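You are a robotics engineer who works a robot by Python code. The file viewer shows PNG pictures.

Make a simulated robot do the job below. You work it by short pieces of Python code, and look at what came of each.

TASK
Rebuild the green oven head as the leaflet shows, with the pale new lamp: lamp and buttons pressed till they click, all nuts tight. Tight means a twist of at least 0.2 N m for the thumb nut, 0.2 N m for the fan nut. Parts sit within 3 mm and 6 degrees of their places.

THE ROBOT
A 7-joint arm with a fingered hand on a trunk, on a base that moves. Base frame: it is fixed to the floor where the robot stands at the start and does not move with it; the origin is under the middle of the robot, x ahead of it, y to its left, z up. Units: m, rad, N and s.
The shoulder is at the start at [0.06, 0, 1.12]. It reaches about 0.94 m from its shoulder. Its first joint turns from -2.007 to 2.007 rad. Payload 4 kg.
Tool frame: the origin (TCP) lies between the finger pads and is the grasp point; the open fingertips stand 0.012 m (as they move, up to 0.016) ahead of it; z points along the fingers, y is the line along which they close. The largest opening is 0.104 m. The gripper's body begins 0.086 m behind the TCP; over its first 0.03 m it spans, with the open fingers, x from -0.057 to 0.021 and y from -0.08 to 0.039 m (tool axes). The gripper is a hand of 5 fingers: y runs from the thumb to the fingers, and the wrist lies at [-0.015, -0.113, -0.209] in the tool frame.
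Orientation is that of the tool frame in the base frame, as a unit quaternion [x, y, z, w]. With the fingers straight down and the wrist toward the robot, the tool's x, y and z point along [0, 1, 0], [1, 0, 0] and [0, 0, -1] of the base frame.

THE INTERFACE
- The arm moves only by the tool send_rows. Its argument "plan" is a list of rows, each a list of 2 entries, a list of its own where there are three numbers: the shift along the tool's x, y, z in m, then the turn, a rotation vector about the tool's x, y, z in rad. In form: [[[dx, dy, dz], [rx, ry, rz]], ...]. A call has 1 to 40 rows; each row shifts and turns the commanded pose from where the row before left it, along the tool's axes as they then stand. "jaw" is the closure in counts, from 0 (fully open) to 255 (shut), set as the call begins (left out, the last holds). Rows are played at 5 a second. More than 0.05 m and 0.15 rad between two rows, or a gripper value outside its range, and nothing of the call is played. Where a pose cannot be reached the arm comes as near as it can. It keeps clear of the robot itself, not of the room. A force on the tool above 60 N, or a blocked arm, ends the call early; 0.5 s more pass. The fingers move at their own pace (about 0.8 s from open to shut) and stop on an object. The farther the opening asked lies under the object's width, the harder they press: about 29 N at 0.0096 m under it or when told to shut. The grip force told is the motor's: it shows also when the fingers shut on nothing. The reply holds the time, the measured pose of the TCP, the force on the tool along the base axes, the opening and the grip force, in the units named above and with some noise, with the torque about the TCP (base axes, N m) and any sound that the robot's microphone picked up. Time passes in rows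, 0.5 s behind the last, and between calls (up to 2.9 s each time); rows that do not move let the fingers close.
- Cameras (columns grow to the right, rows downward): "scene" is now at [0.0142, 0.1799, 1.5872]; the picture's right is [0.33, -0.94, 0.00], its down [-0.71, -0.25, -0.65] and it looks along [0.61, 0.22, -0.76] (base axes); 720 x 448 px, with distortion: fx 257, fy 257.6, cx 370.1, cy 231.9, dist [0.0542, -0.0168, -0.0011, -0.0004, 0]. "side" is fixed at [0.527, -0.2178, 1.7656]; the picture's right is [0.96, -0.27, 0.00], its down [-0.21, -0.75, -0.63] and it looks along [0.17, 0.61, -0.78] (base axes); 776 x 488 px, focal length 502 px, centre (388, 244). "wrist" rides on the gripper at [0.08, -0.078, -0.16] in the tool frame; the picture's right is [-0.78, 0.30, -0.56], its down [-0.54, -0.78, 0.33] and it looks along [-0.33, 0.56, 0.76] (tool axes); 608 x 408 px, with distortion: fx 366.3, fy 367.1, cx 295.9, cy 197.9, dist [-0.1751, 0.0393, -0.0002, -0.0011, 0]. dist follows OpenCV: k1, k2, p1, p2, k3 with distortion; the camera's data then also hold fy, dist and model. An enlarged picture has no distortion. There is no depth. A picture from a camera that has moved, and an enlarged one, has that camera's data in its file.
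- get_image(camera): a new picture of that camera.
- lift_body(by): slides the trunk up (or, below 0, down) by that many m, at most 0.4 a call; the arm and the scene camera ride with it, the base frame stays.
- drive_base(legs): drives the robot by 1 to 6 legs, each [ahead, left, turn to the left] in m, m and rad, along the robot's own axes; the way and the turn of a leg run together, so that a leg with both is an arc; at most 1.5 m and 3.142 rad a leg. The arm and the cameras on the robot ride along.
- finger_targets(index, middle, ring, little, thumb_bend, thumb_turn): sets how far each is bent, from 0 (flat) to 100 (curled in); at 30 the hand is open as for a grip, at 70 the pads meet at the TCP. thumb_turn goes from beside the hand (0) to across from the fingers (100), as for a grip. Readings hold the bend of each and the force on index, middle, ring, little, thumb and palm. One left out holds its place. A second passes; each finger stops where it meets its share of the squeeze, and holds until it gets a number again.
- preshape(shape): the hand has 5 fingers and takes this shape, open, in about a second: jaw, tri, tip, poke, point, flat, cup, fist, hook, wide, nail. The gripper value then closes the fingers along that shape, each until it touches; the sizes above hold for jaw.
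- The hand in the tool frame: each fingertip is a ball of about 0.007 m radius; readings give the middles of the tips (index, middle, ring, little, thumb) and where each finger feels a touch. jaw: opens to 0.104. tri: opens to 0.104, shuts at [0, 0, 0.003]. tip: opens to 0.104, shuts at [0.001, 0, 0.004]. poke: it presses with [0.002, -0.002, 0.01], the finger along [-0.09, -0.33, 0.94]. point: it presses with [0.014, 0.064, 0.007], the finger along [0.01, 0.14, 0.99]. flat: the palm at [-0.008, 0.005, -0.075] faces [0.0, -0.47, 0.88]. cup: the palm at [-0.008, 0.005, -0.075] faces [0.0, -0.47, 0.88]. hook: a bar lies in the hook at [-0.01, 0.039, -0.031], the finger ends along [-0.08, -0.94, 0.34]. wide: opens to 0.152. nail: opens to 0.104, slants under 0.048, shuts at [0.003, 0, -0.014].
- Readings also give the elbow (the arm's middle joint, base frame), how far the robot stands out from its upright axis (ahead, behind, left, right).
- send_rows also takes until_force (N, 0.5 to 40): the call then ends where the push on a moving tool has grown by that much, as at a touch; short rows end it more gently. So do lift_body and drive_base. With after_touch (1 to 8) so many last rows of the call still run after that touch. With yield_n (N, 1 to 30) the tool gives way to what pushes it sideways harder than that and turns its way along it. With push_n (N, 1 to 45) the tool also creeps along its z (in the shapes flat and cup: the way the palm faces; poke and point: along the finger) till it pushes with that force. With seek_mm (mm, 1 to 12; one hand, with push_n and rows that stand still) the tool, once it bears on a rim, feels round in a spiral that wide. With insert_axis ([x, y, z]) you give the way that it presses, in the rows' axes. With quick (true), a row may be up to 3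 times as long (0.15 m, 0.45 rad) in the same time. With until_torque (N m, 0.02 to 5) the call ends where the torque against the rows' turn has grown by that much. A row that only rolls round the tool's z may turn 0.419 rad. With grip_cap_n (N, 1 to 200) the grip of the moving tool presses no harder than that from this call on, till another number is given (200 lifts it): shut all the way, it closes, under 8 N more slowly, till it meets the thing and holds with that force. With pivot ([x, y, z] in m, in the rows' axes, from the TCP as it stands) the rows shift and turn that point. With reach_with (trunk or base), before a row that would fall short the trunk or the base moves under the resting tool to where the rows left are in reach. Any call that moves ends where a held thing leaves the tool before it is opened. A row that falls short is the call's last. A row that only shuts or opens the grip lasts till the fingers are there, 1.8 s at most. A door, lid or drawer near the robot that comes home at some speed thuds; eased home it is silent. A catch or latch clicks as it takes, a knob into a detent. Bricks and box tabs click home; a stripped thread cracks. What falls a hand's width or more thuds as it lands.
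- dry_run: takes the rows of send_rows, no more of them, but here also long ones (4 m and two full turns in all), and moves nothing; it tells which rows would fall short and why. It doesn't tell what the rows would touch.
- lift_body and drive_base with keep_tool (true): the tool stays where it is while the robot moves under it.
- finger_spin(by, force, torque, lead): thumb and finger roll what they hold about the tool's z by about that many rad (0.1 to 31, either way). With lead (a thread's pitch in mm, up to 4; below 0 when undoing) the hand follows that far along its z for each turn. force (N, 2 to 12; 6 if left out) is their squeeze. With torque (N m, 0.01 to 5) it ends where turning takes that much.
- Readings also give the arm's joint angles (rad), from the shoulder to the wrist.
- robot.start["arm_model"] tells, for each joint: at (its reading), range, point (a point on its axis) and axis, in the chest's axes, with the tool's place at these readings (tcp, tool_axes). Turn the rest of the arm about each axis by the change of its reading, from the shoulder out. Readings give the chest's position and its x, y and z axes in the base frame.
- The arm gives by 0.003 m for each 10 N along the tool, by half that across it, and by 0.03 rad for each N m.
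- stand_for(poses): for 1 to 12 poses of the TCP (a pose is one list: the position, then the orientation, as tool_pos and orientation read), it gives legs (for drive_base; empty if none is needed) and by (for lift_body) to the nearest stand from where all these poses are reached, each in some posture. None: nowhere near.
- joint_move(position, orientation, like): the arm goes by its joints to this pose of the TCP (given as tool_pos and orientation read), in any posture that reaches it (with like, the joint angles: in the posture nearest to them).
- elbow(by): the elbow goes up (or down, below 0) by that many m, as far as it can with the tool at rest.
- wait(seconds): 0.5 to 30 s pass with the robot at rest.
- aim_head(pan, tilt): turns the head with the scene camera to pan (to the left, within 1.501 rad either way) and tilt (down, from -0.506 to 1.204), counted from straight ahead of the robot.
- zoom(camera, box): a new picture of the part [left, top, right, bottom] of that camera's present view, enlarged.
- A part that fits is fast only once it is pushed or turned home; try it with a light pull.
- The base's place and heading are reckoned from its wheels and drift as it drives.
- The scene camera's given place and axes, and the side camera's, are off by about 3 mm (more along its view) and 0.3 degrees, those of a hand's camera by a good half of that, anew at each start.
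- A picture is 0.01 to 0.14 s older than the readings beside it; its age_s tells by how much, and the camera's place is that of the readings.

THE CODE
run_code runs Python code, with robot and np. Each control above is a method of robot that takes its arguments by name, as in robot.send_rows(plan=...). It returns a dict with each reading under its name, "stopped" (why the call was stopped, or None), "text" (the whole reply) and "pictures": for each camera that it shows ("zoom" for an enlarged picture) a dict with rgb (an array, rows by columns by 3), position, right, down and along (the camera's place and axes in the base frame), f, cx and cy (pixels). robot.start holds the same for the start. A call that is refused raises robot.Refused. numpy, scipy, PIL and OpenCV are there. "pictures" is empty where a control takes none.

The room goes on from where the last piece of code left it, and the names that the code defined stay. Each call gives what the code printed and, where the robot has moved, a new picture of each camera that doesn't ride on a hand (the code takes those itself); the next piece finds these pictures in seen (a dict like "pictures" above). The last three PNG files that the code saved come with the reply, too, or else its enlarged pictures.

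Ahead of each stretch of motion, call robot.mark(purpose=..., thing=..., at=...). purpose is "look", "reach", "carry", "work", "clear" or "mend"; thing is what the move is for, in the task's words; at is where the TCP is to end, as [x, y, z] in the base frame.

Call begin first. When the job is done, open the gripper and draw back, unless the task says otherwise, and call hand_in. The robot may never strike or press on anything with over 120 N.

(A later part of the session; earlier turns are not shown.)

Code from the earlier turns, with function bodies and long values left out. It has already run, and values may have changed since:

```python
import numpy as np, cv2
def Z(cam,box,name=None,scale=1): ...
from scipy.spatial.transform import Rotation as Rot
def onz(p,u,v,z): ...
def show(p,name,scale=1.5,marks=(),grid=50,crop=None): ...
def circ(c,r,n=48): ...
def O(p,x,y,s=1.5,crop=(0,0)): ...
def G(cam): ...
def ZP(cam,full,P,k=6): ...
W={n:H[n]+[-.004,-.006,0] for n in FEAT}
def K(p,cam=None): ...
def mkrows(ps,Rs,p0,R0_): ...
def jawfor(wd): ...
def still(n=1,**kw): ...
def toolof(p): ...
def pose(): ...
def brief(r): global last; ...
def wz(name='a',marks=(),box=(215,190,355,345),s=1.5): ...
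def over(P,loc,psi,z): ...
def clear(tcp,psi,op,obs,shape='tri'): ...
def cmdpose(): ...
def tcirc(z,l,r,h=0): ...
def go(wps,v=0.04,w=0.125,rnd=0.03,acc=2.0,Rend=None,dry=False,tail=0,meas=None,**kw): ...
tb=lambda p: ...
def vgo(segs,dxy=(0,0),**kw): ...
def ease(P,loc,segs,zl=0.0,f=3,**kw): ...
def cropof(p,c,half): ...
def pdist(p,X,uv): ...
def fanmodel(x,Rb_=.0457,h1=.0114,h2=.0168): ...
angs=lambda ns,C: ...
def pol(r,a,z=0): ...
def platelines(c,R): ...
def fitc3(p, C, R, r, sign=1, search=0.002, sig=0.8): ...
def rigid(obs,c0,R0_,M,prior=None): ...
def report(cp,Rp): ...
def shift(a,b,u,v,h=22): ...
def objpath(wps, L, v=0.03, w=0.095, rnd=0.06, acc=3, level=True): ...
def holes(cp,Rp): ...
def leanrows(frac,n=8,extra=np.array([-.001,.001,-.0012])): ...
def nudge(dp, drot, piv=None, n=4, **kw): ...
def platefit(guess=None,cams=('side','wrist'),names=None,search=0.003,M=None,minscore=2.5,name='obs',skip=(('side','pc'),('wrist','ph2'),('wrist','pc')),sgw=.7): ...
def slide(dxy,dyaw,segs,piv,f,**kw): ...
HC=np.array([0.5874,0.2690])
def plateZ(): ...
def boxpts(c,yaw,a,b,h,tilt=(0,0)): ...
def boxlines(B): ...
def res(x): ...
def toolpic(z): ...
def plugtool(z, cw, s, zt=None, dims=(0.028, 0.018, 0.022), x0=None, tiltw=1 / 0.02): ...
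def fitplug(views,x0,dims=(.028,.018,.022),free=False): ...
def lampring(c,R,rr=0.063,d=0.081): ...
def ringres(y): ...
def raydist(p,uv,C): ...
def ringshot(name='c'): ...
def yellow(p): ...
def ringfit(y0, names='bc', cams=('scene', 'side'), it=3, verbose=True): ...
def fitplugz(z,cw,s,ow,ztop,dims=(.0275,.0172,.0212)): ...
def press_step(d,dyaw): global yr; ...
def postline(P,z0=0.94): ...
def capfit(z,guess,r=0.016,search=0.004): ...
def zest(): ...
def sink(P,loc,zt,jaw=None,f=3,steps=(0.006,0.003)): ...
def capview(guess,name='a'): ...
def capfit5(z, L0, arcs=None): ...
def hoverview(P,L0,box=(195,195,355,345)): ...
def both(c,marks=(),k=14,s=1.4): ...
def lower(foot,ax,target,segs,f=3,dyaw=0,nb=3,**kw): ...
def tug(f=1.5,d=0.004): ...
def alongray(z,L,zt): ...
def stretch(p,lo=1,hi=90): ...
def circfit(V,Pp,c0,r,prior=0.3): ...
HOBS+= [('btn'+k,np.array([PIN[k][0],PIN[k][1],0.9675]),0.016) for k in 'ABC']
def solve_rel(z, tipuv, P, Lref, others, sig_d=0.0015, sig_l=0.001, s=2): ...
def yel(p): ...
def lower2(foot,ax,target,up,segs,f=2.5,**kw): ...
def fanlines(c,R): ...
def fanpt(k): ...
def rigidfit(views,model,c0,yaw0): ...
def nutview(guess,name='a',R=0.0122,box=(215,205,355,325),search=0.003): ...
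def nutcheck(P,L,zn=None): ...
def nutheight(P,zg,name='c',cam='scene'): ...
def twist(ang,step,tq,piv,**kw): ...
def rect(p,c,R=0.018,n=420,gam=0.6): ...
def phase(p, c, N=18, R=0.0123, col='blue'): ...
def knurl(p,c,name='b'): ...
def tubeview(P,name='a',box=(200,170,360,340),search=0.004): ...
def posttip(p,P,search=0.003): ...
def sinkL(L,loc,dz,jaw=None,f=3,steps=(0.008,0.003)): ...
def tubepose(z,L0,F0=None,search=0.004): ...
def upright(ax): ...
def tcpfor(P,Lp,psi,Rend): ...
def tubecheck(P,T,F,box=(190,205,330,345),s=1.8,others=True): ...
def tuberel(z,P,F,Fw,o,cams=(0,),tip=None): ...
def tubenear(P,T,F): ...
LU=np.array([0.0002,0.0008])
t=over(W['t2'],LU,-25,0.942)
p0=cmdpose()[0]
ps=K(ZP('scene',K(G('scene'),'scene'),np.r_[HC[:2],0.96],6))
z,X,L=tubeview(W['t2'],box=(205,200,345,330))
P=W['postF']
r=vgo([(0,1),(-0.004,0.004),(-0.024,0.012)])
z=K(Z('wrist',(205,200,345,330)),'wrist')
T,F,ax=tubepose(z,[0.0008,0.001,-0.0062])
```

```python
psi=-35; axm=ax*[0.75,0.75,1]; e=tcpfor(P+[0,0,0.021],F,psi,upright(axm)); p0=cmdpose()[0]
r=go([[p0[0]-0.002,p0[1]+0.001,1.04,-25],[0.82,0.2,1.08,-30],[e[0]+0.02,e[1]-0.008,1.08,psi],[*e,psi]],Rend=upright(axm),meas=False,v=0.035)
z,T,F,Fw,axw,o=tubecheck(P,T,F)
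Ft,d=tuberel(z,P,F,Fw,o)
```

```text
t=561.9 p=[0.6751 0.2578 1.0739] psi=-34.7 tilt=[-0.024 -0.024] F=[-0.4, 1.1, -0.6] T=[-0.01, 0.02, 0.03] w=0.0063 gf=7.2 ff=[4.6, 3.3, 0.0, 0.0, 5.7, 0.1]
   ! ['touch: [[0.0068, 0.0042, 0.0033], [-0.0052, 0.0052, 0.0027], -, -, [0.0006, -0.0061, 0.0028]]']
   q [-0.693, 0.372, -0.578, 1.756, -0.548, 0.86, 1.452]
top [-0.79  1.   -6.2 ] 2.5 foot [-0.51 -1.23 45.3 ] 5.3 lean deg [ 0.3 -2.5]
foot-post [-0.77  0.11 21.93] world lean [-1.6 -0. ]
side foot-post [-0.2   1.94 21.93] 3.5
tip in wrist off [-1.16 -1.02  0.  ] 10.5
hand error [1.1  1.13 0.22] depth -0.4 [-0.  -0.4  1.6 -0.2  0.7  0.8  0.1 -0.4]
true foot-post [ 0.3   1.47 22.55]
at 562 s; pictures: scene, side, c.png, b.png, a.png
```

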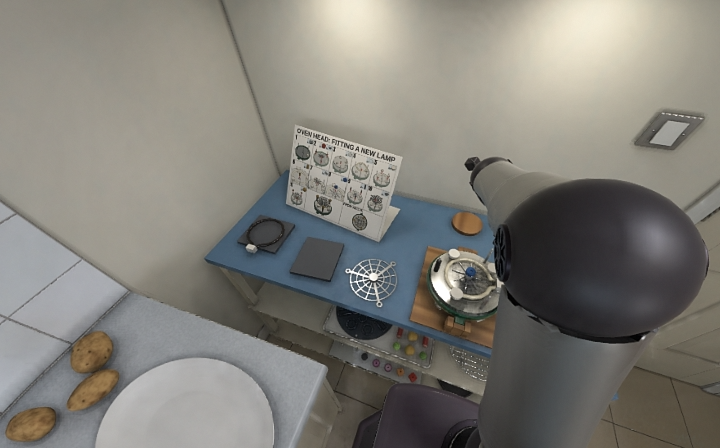

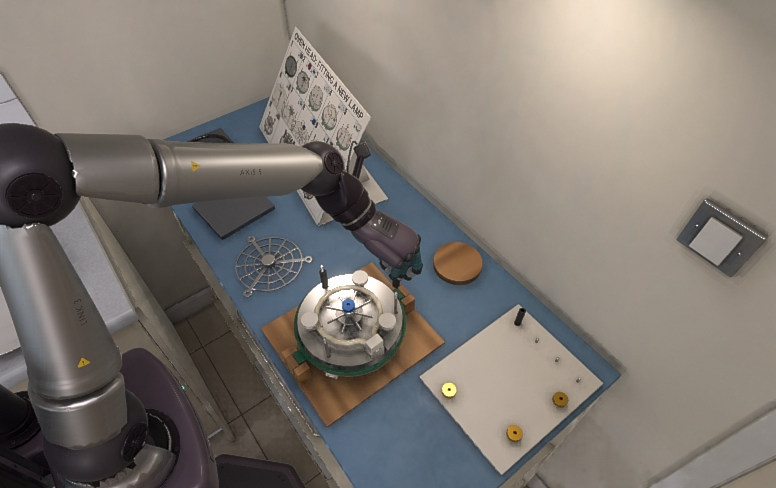

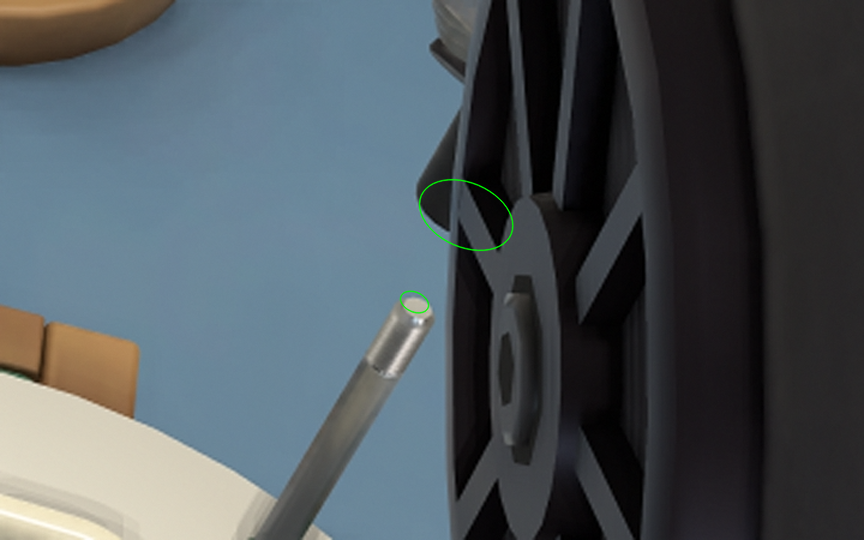

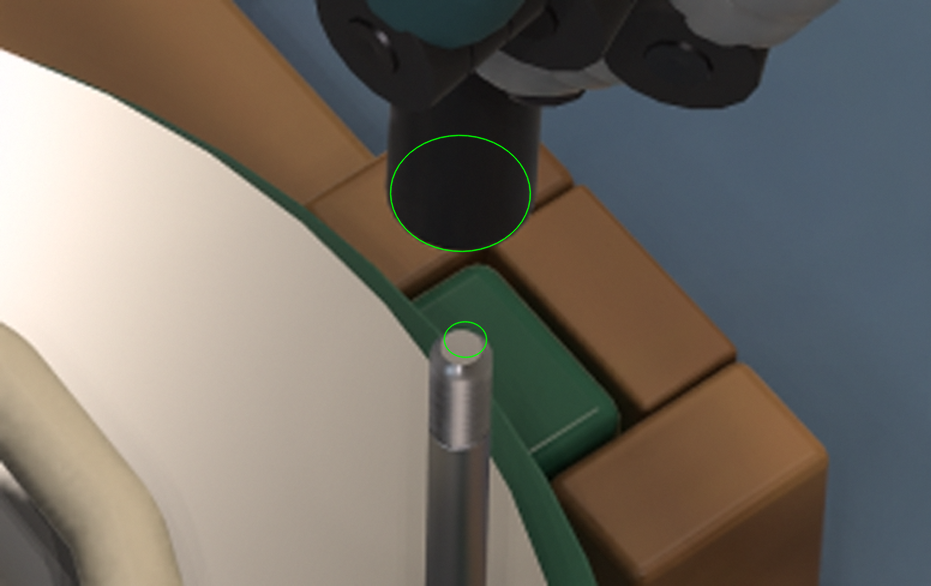

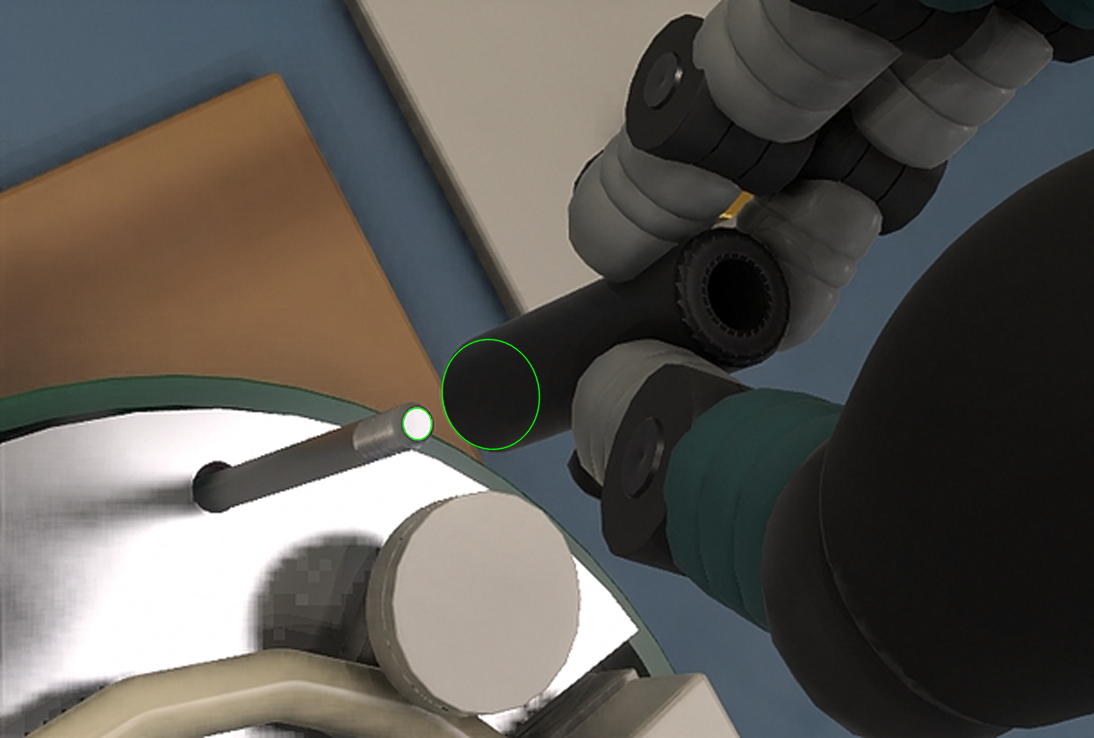

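```python
Pt=onz(*O(o[0],462,345,1.2),1.0062); Pc=onz(*O(o[1],417,304,1.2),1.0062); print(Pt-P,Pc-P)
W['postF']=P=np.r_[(Pt[:2]*0.7+Pc[:2]*0.3),1.0062]
Ft,d=tuberel(z,P,F,Fw,o)
r=lower(Fw,axw*[0.8,0.8,1],Fw+(P-Ft),[(Ft[2]-P[2]-0.003,0.005)],f=2.5)
z,T,F,Fw,axw,o=tubenear(P,T,F)
```

```text
[-0.0005 -0.0006 -0.    ] [-0.0001 -0.0005 -0.    ]
side foot-post [ 0.16  2.49 21.94] 3.5
tip in wrist off [-0.8  -0.47  0.  ] 10.5
hand error [0.73 0.79 0.6 ] depth -0.47 [-0.  -0.2  0.9 -0.   0.5  0.5  0.4 -0.5]
true foot-post [ 0.28  1.71 23.01]
t=563.4 p=[0.6731 0.2554 1.0523] psi=-35.1 tilt=[-0.038 -0.009] F=[0.1, 0.7, 0.5] T=[0.03, 0.01, -0.02] w=0.0056 gf=7.2 ff=[4.2, 3.4, 0.1, 0.0, 5.3, 0.0]
   ! ['touch: [[0.0055, 0.0032, 0.0039], [-0.0049, 0.0053, 0.0036], -, -, [-0.0012, -0.0063, 0.003]]']
   sunk 21.6 21.2
top [-0.85  0.59 -6.2 ] 2.5 foot [-0.49 -0.92 45.3 ] 6.9 lean deg [ 0.4 -1.7]
foot-post [-1.04 -0.71  0.79] world lean [ 0.4 -0.4]
side foot-post [-1.11  0.63  0.79] 4.8
scene foot-post [-5.37  1.74  0.79] 1.2
at 563 s; pictures: scene, side, a.png, b.png, c.png
```

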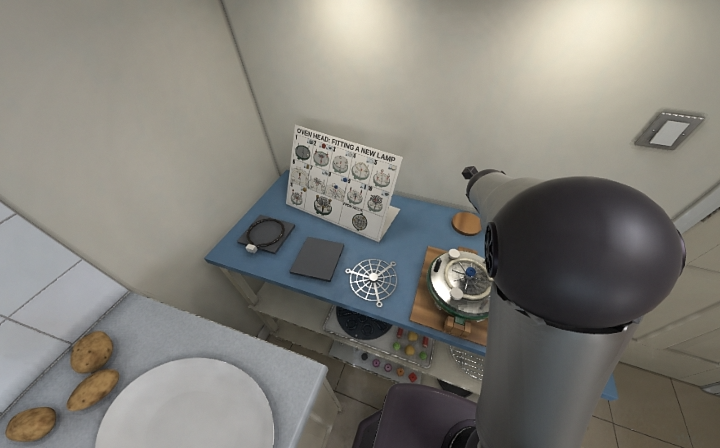

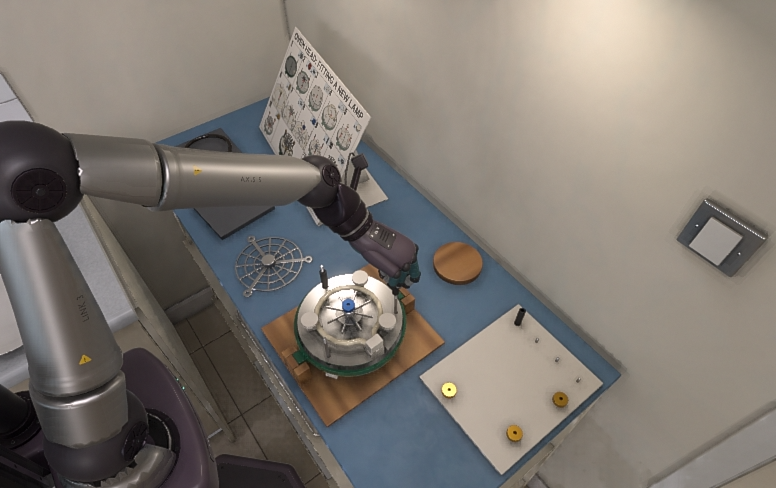

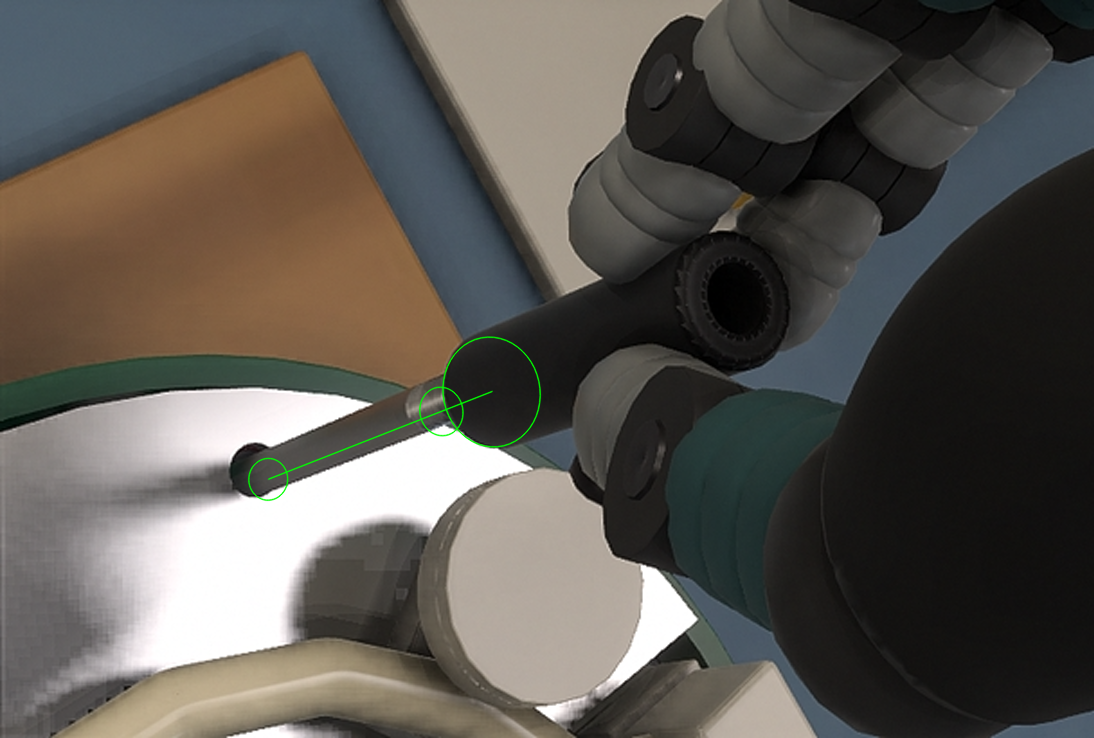

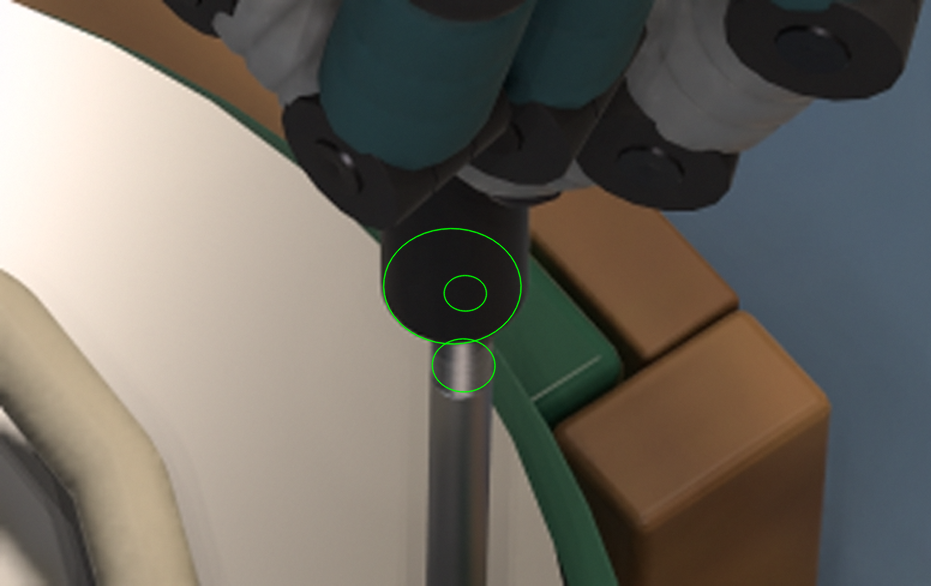

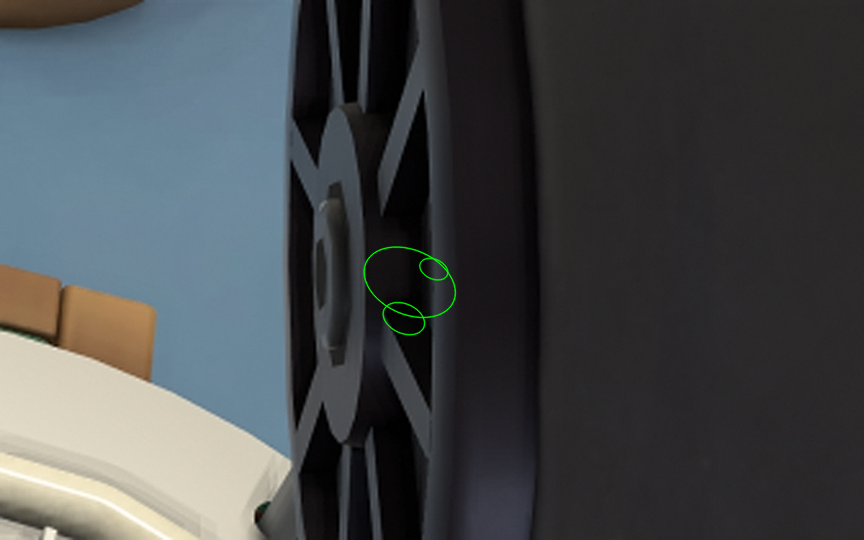

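```python
def insert(foot,dxy,segs,f=3,dyaw=8,zw=(0.008,0.022),nb=2,**kw):
    pc,Rc=cmdpose(); pm,Rm=pose(); B=np.array(foot)+(pc-pm); ps=[];Rs=[]; zs=[]
    for d,step in segs:
        n=max(1,int(np.ceil(abs(d)/step-1e-6))); zs+=[d/n]*n
    for k,zz in enumerate(np.cumsum(zs)):
        t=min(1,(k+1)/nb); u=np.clip((zz-zw[0])/(zw[1]-zw[0]),0,1); Q=Rot.from_euler('z',dyaw*u,degrees=True).as_matrix(); ps.append(B+Q@(pc-B)+np.r_[dxy,0]*t-[0,0,zz]); Rs.append(Q@Rc)
    rows=mkrows(ps,Rs,pc,Rc); t=robot.dry_run(plan=rows)['text']
    if not t.startswith('every'): raise RuntimeError(t)
    z0=last['tool_pos'][2]; r=brief(robot.send_rows(plan=rows,until_force=f,**kw)); print('   sunk',round((z0-r['tool_pos'][2])*1000,1),round((pm[2]-pose()[0][2])*1000,1)); return r
r=insert(Fw,[0.0009,0.0004],[(0.001,0.0005),(0.004,0.002),(0.015,0.003),(0.045,0.005),(0.008,0.002)],f=3,dyaw=7)
z=wz('a',box=(190,195,330,335),s=1.6)
p=K(ZP('side',K(G('side'),'side'),[P[0],P[1],0.97],10)); show(p,'b',1.3,grid=0,marks=[circ([P[0],P[1],0.938],0.0068),circ([P[0],P[1],0.9895],0.0068),circ(P,0.002)])
```

```text
t=566.0 p=[0.6736 0.2548 1.0356] psi=-29.6 tilt=[-0.039 -0.013] F=[0.3, -0.7, -0.1] T=[-0.01, 0.0, 0.02] w=0.0051 gf=7.0 ff=[4.4, 3.1, 0.1, 0.0, 5.0, 0.0]
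   ! ['touch: [[0.0039, 0.0027, 0.0038], [-0.0044, 0.0047, 0.0039], -, -, [-0.0011, -0.0057, 0.0028]]', "stopped in row 10: the force on the tool changed by as much as was asked; the commanded pose now lies on the row's line, as far along as the tool got"]
   sunk 16.7 14.3
at 566 s; pictures: scene, side, a.png, b.png
```

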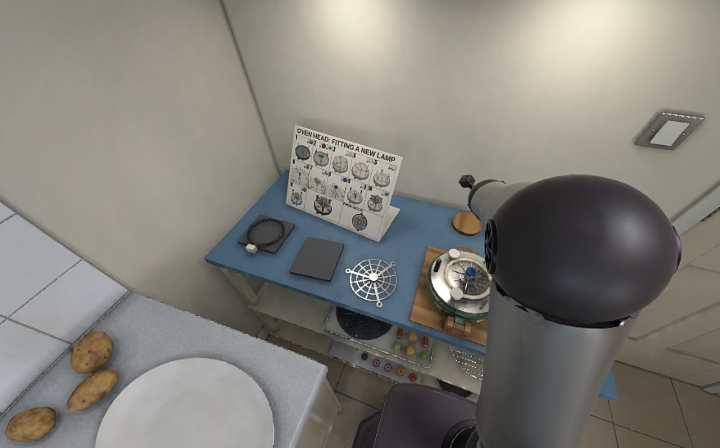

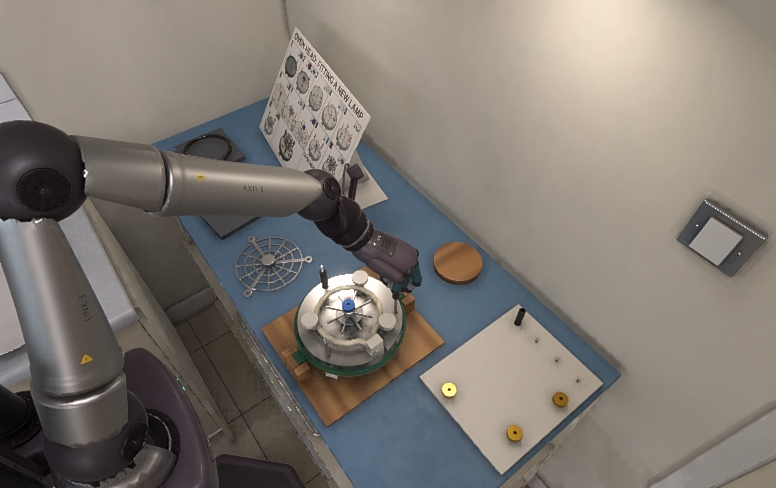

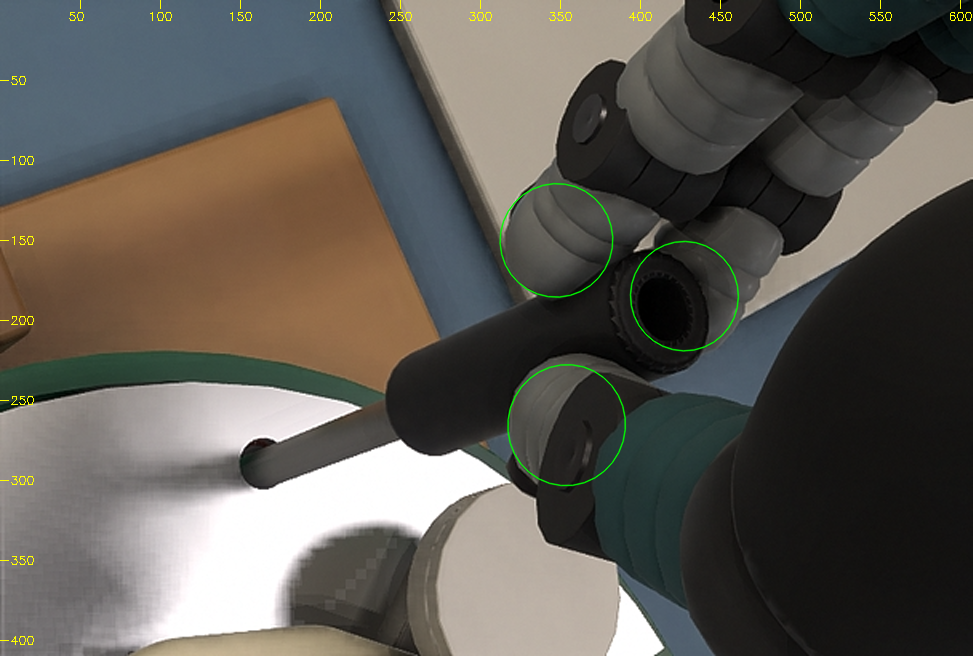

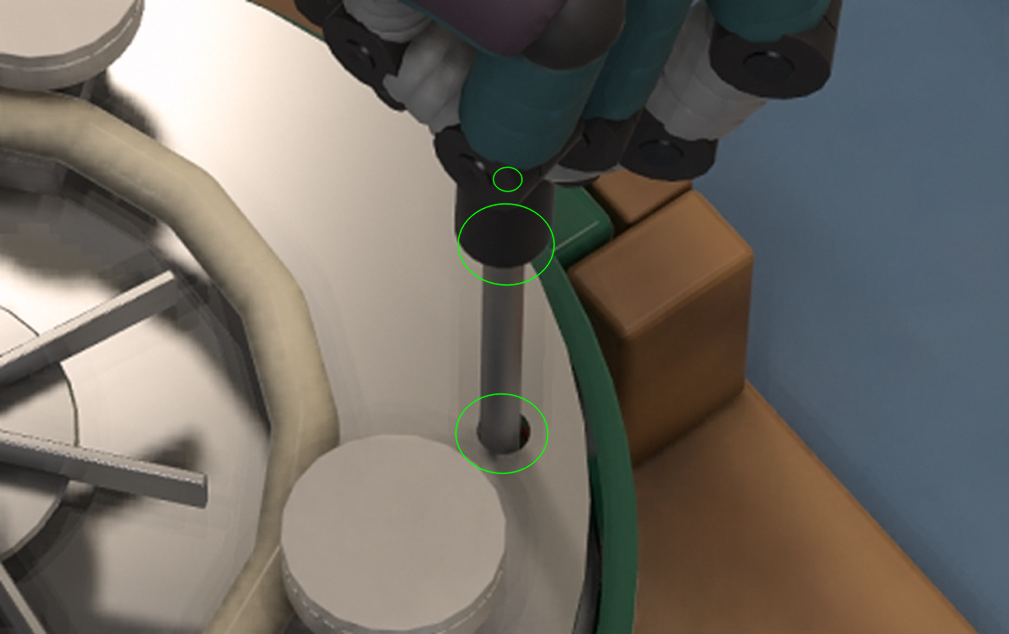

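```python
F0=F.copy(); z,T,F,Fw,axw,o=tubenear(P,T,F)
tp,Rt=toolof(z); print('top-post',((tp+Rt@T-P)*1000).round(2),'pushed',(Rt@(F-F0)*1000).round(2))
```

```text
top [-1.61  1.53 -6.2 ] 2.4 foot [ 0.03 -2.39 45.3 ] 6.7 lean deg [ 1.8 -4.3]
foot-post [  0.69  -1.86 -13.59] world lean [-1.1  2.1]
side foot-post [ -0.35   0.49 -13.59] 4.5
scene foot-post [ -4.07  -0.76 -13.59] 1.4
top-post [ 1.67 -3.72 38.04] pushed [-1.02  1.18 -0.07]
at 566 s; pictures: a.png, b.png, c.png
```

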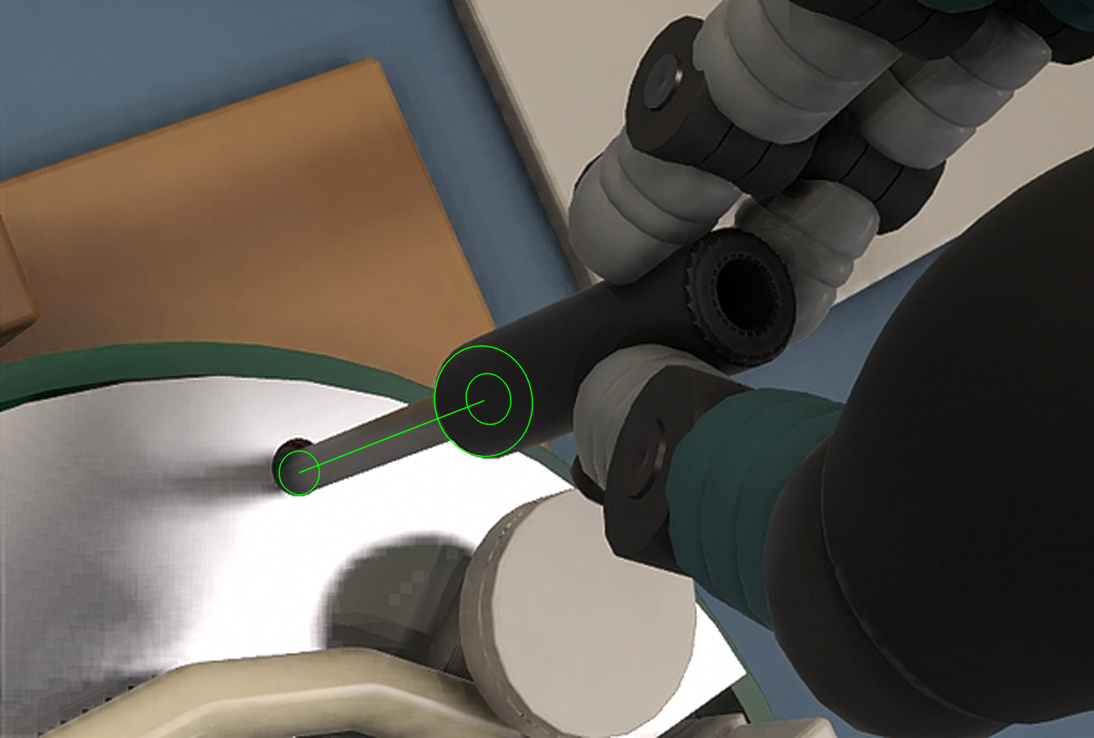

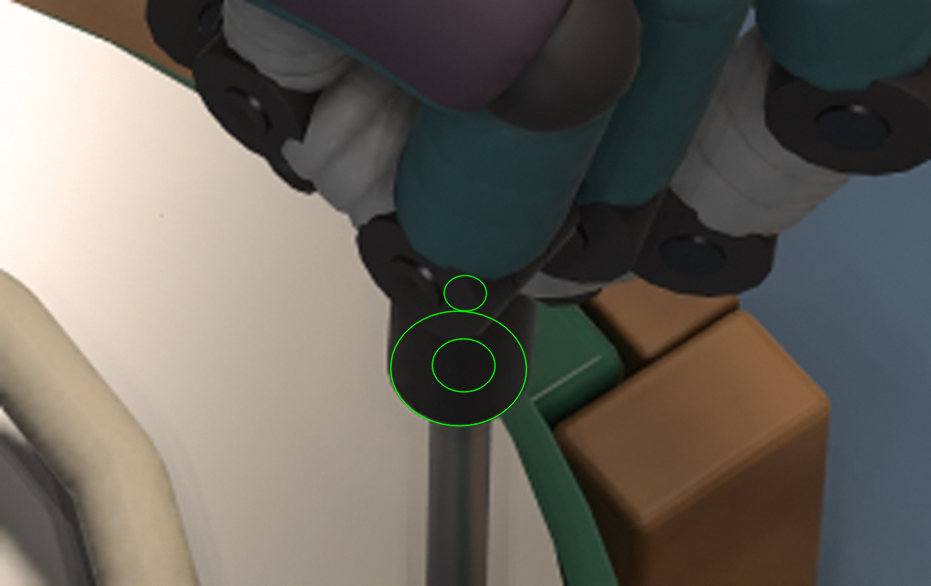

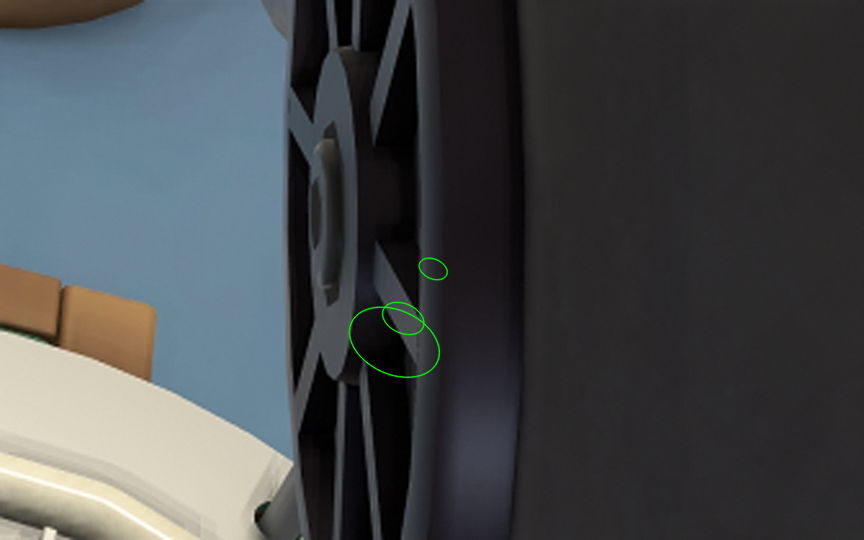

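```python
r=insert(Fw,[-0.0008,0.0018],[(0.0004,0.0002),(0.004,0.002),(0.046,0.005),(0.008,0.002)],f=3,dyaw=-6,zw=(0.0002,0.005))
z=wz('a',box=(190,195,330,335),s=1.6)
p=K(ZP('side',K(G('side'),'side'),[P[0],P[1],0.97],10)); show(p,'b',1.3,grid=0,marks=[circ([P[0],P[1],0.938],0.0068),circ([P[0],P[1],0.9895],0.0068),circ(P,0.002)])
```

```text
t=570.3 p=[0.6738 0.2584 0.9812] psi=-35.0 tilt=[-0.034 -0.013] F=[1.6, -2.6, 1.3] T=[-0.04, 0.02, 0.03] w=0.0083 gf=7.5 ff=[5.0, 4.6, 0.1, 0.1, 5.1, 0.0]
   ! ['touch: [[0.0037, 0.004, 0.0043], [-0.005, 0.0051, 0.0023], -, -, [-0.0005, -0.0057, 0.0019]]', "stopped in row 18: the force on the tool changed by as much as was asked; the commanded pose now lies on the row's line, as far along as the tool got"]
   sunk 54.4 57.4
at 570 s; pictures: scene, side, a.png, b.png
```

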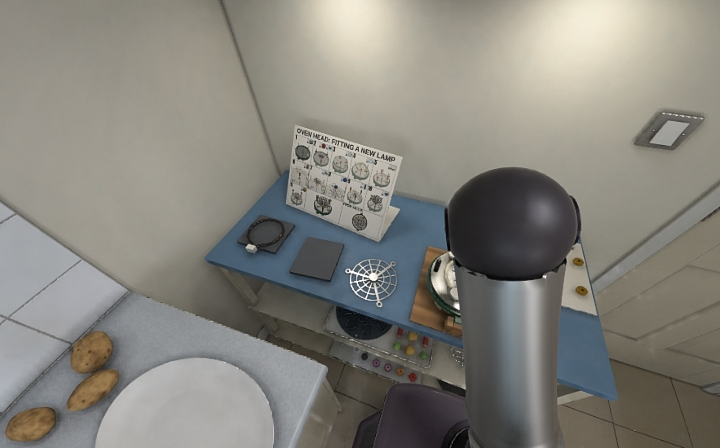

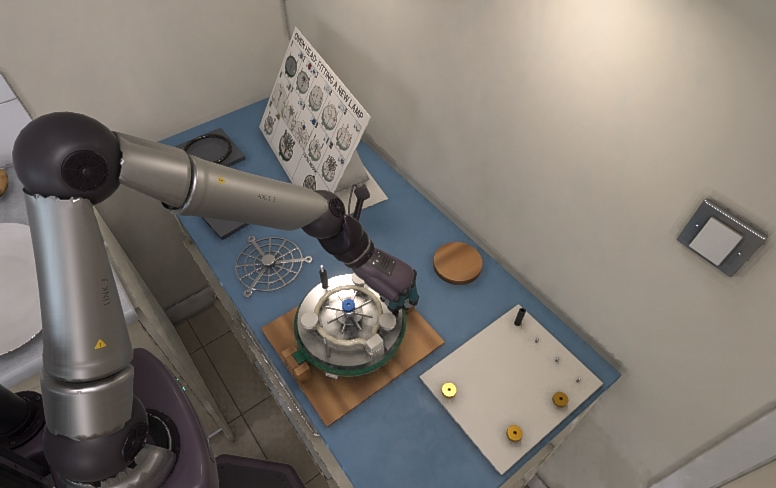

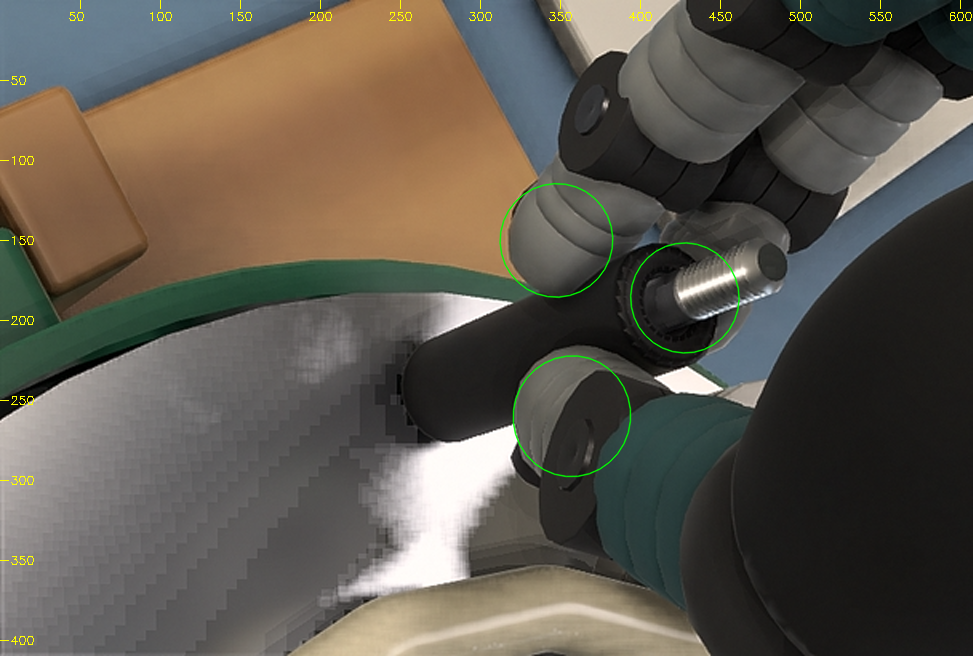

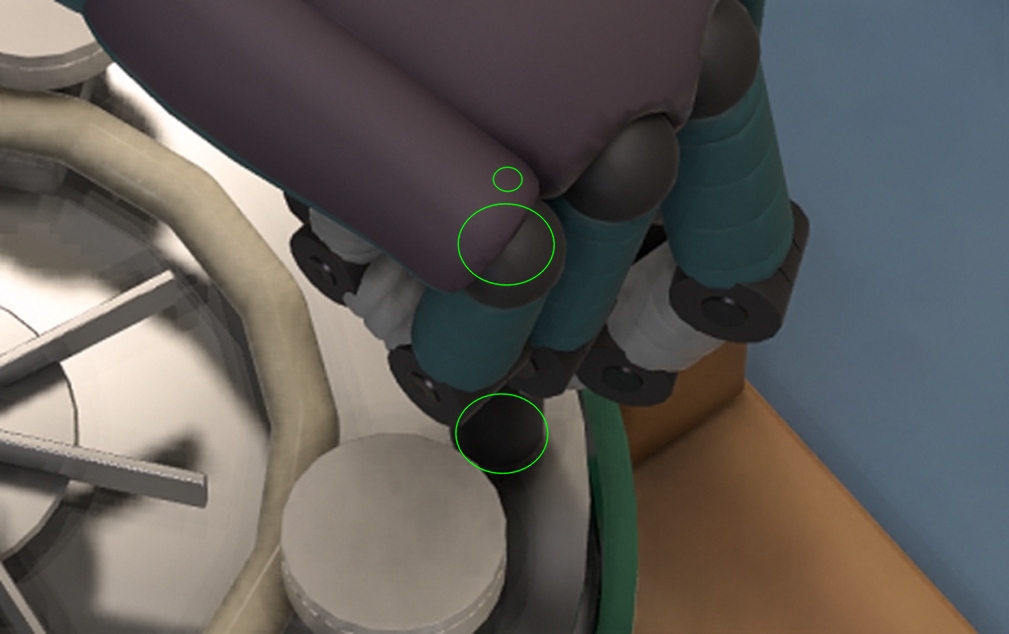

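```python
robot.mark(purpose='clear',thing='black tube',at=[*P[:2],1.045])
r=still(1,jaw=jawfor(0.03))
t=over(W['t1'],LU,-45,0.942)
robot.mark(purpose='reach',thing='black tube',at=over(W['t1'],LU,-45,0.914)[:3])
p0=cmdpose()[0]
r=go([[p0[0],p0[1],1.055,-35],[0.80,0.228,1.04,-40],[t[0],t[1],0.995,-45],t],meas=False)
z,X,L=tubeview(W['t1'])
ps=K(ZP('scene',K(G('scene'),'scene'),np.r_[HC[:2],0.96],6)); show(ps,'b',1.4,grid=0,marks=[W['postF'],W['postN'],W['postL'],circ([*W['postL'][:2],0.9895],0.0068),circ([*W['postF'][:2],0.9895],0.0068)])
p=K(ZP('side',K(G('side'),'side'),W['postN']-[0,0,0.004],24)); show(p,'c',1.0,grid=0,marks=[circ(W['postN'],0.002)]); sd_postN=p
```

```text
t=571.8 p=[0.6716 0.2568 0.9797] psi=-35.0 tilt=[-0.034 -0.013] F=[-0.1, 0.8, 0.3] T=[-0.01, 0.04, 0.0] w=0.0312 gf=0.0 ff=[0.0, 0.0, 0.0, 0.0, 0.1, 0.1]
   ! ['mean force: [0.31, -0.59, 0.35]']
t=574.7 p=[0.9188 0.2017 0.9426] psi=-44.7 tilt=[ 0.002 -0.006] F=[-0.5, 0.6, 0.2] T=[0.01, -0.03, -0.02] w=0.0312 gf=0.0 ff=[0.0, 0.1, 0.1, 0.0, 0.1, 0.0]
   q [-0.126, 1.112, -0.442, 0.887, -0.23, 0.895, 1.236]
top in tool [-0.5  0.2 21.7] 3.5 off [ 0.  -0.4  0. ] z 0.9421 0.9426
at 575 s; pictures: scene, side, a.png, b.png, c.png
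```

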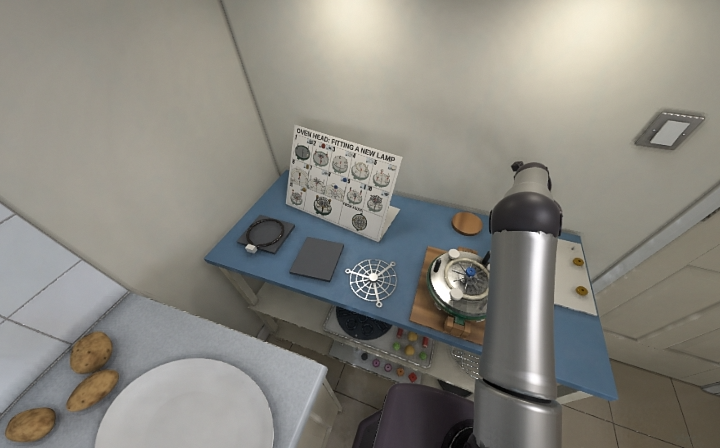

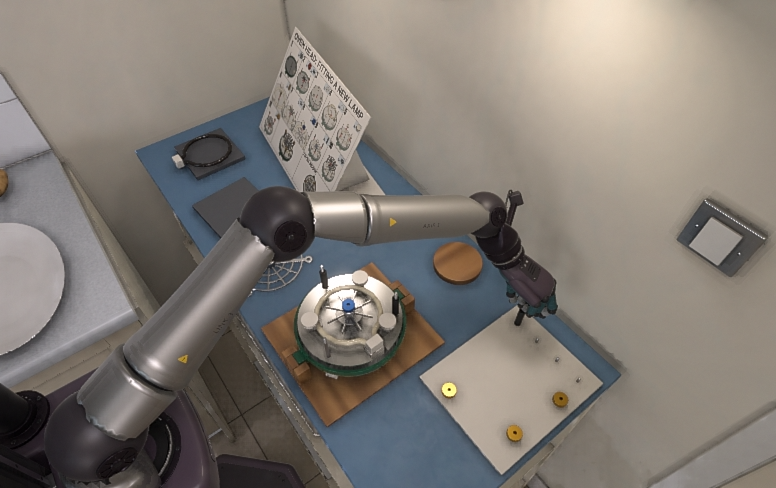

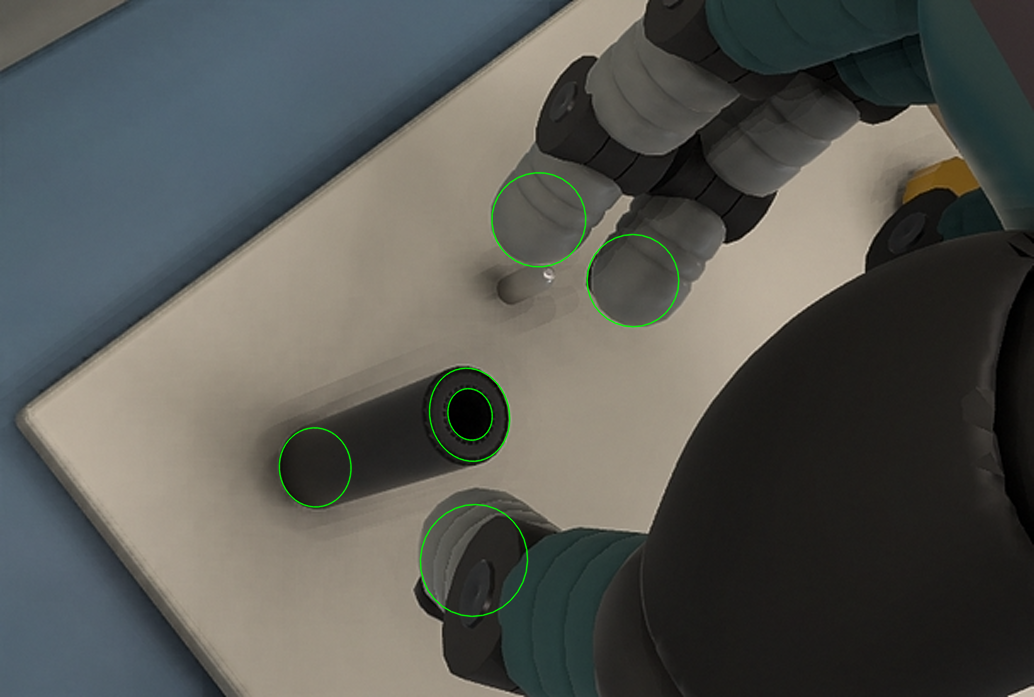

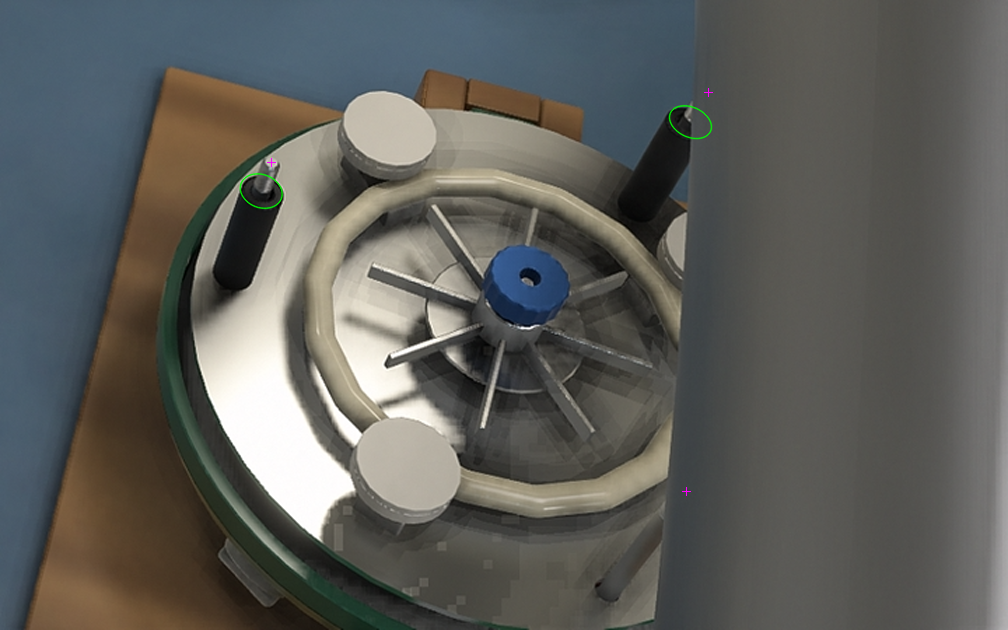

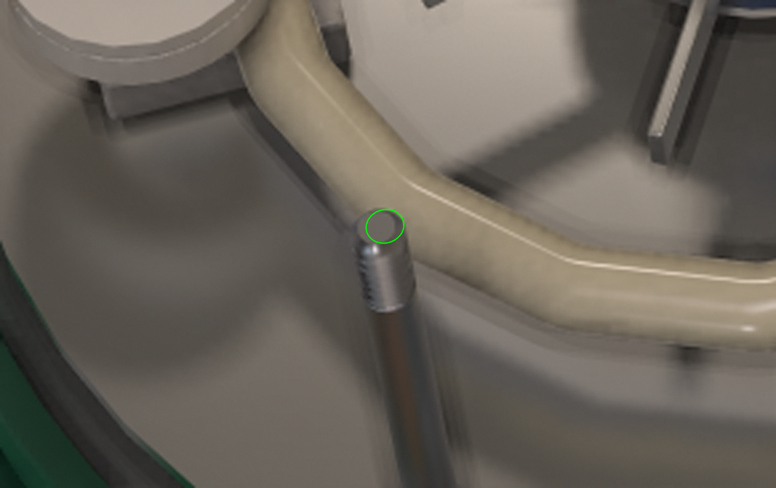

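```python
W['postN']=onz(*O(sd_postN,380.5,226,1.0),1.0062); print(W['postN'])
r=sinkL(L,LU+[0.0004,-0.0002],zest()-0.9145)
z,X,L=tubeview(W['t1'],box=(205,200,345,330)); print(last['fingertips'])
```

```text
[0.5318 0.2007 1.0062]
err [-1.01 -0.49] down 28.0
t=576.5 p=[0.9186 0.2023 0.9131] psi=-44.7 tilt=[ 0.    -0.006] F=[0.1, 0.1, -0.1] T=[0.02, -0.02, 0.0] w=0.0312 gf=0.2 ff=[0.1, 0.0, 0.0, 0.1, 0.0, 0.1]
top in tool [ 0.1  1.8 -6.2] 2.2 off [ 0.7 -1.1  0. ] z 0.9142 0.9131
[[0.0079, 0.0227, 0.0046], [-0.0088, 0.0224, 0.004], [-0.0246, -0.0073, -0.0559], [-0.0356, -0.0091, -0.0613], [0.0004, -0.0237, 0.0032]]
at 576 s; pictures: scene, side, a.png
```

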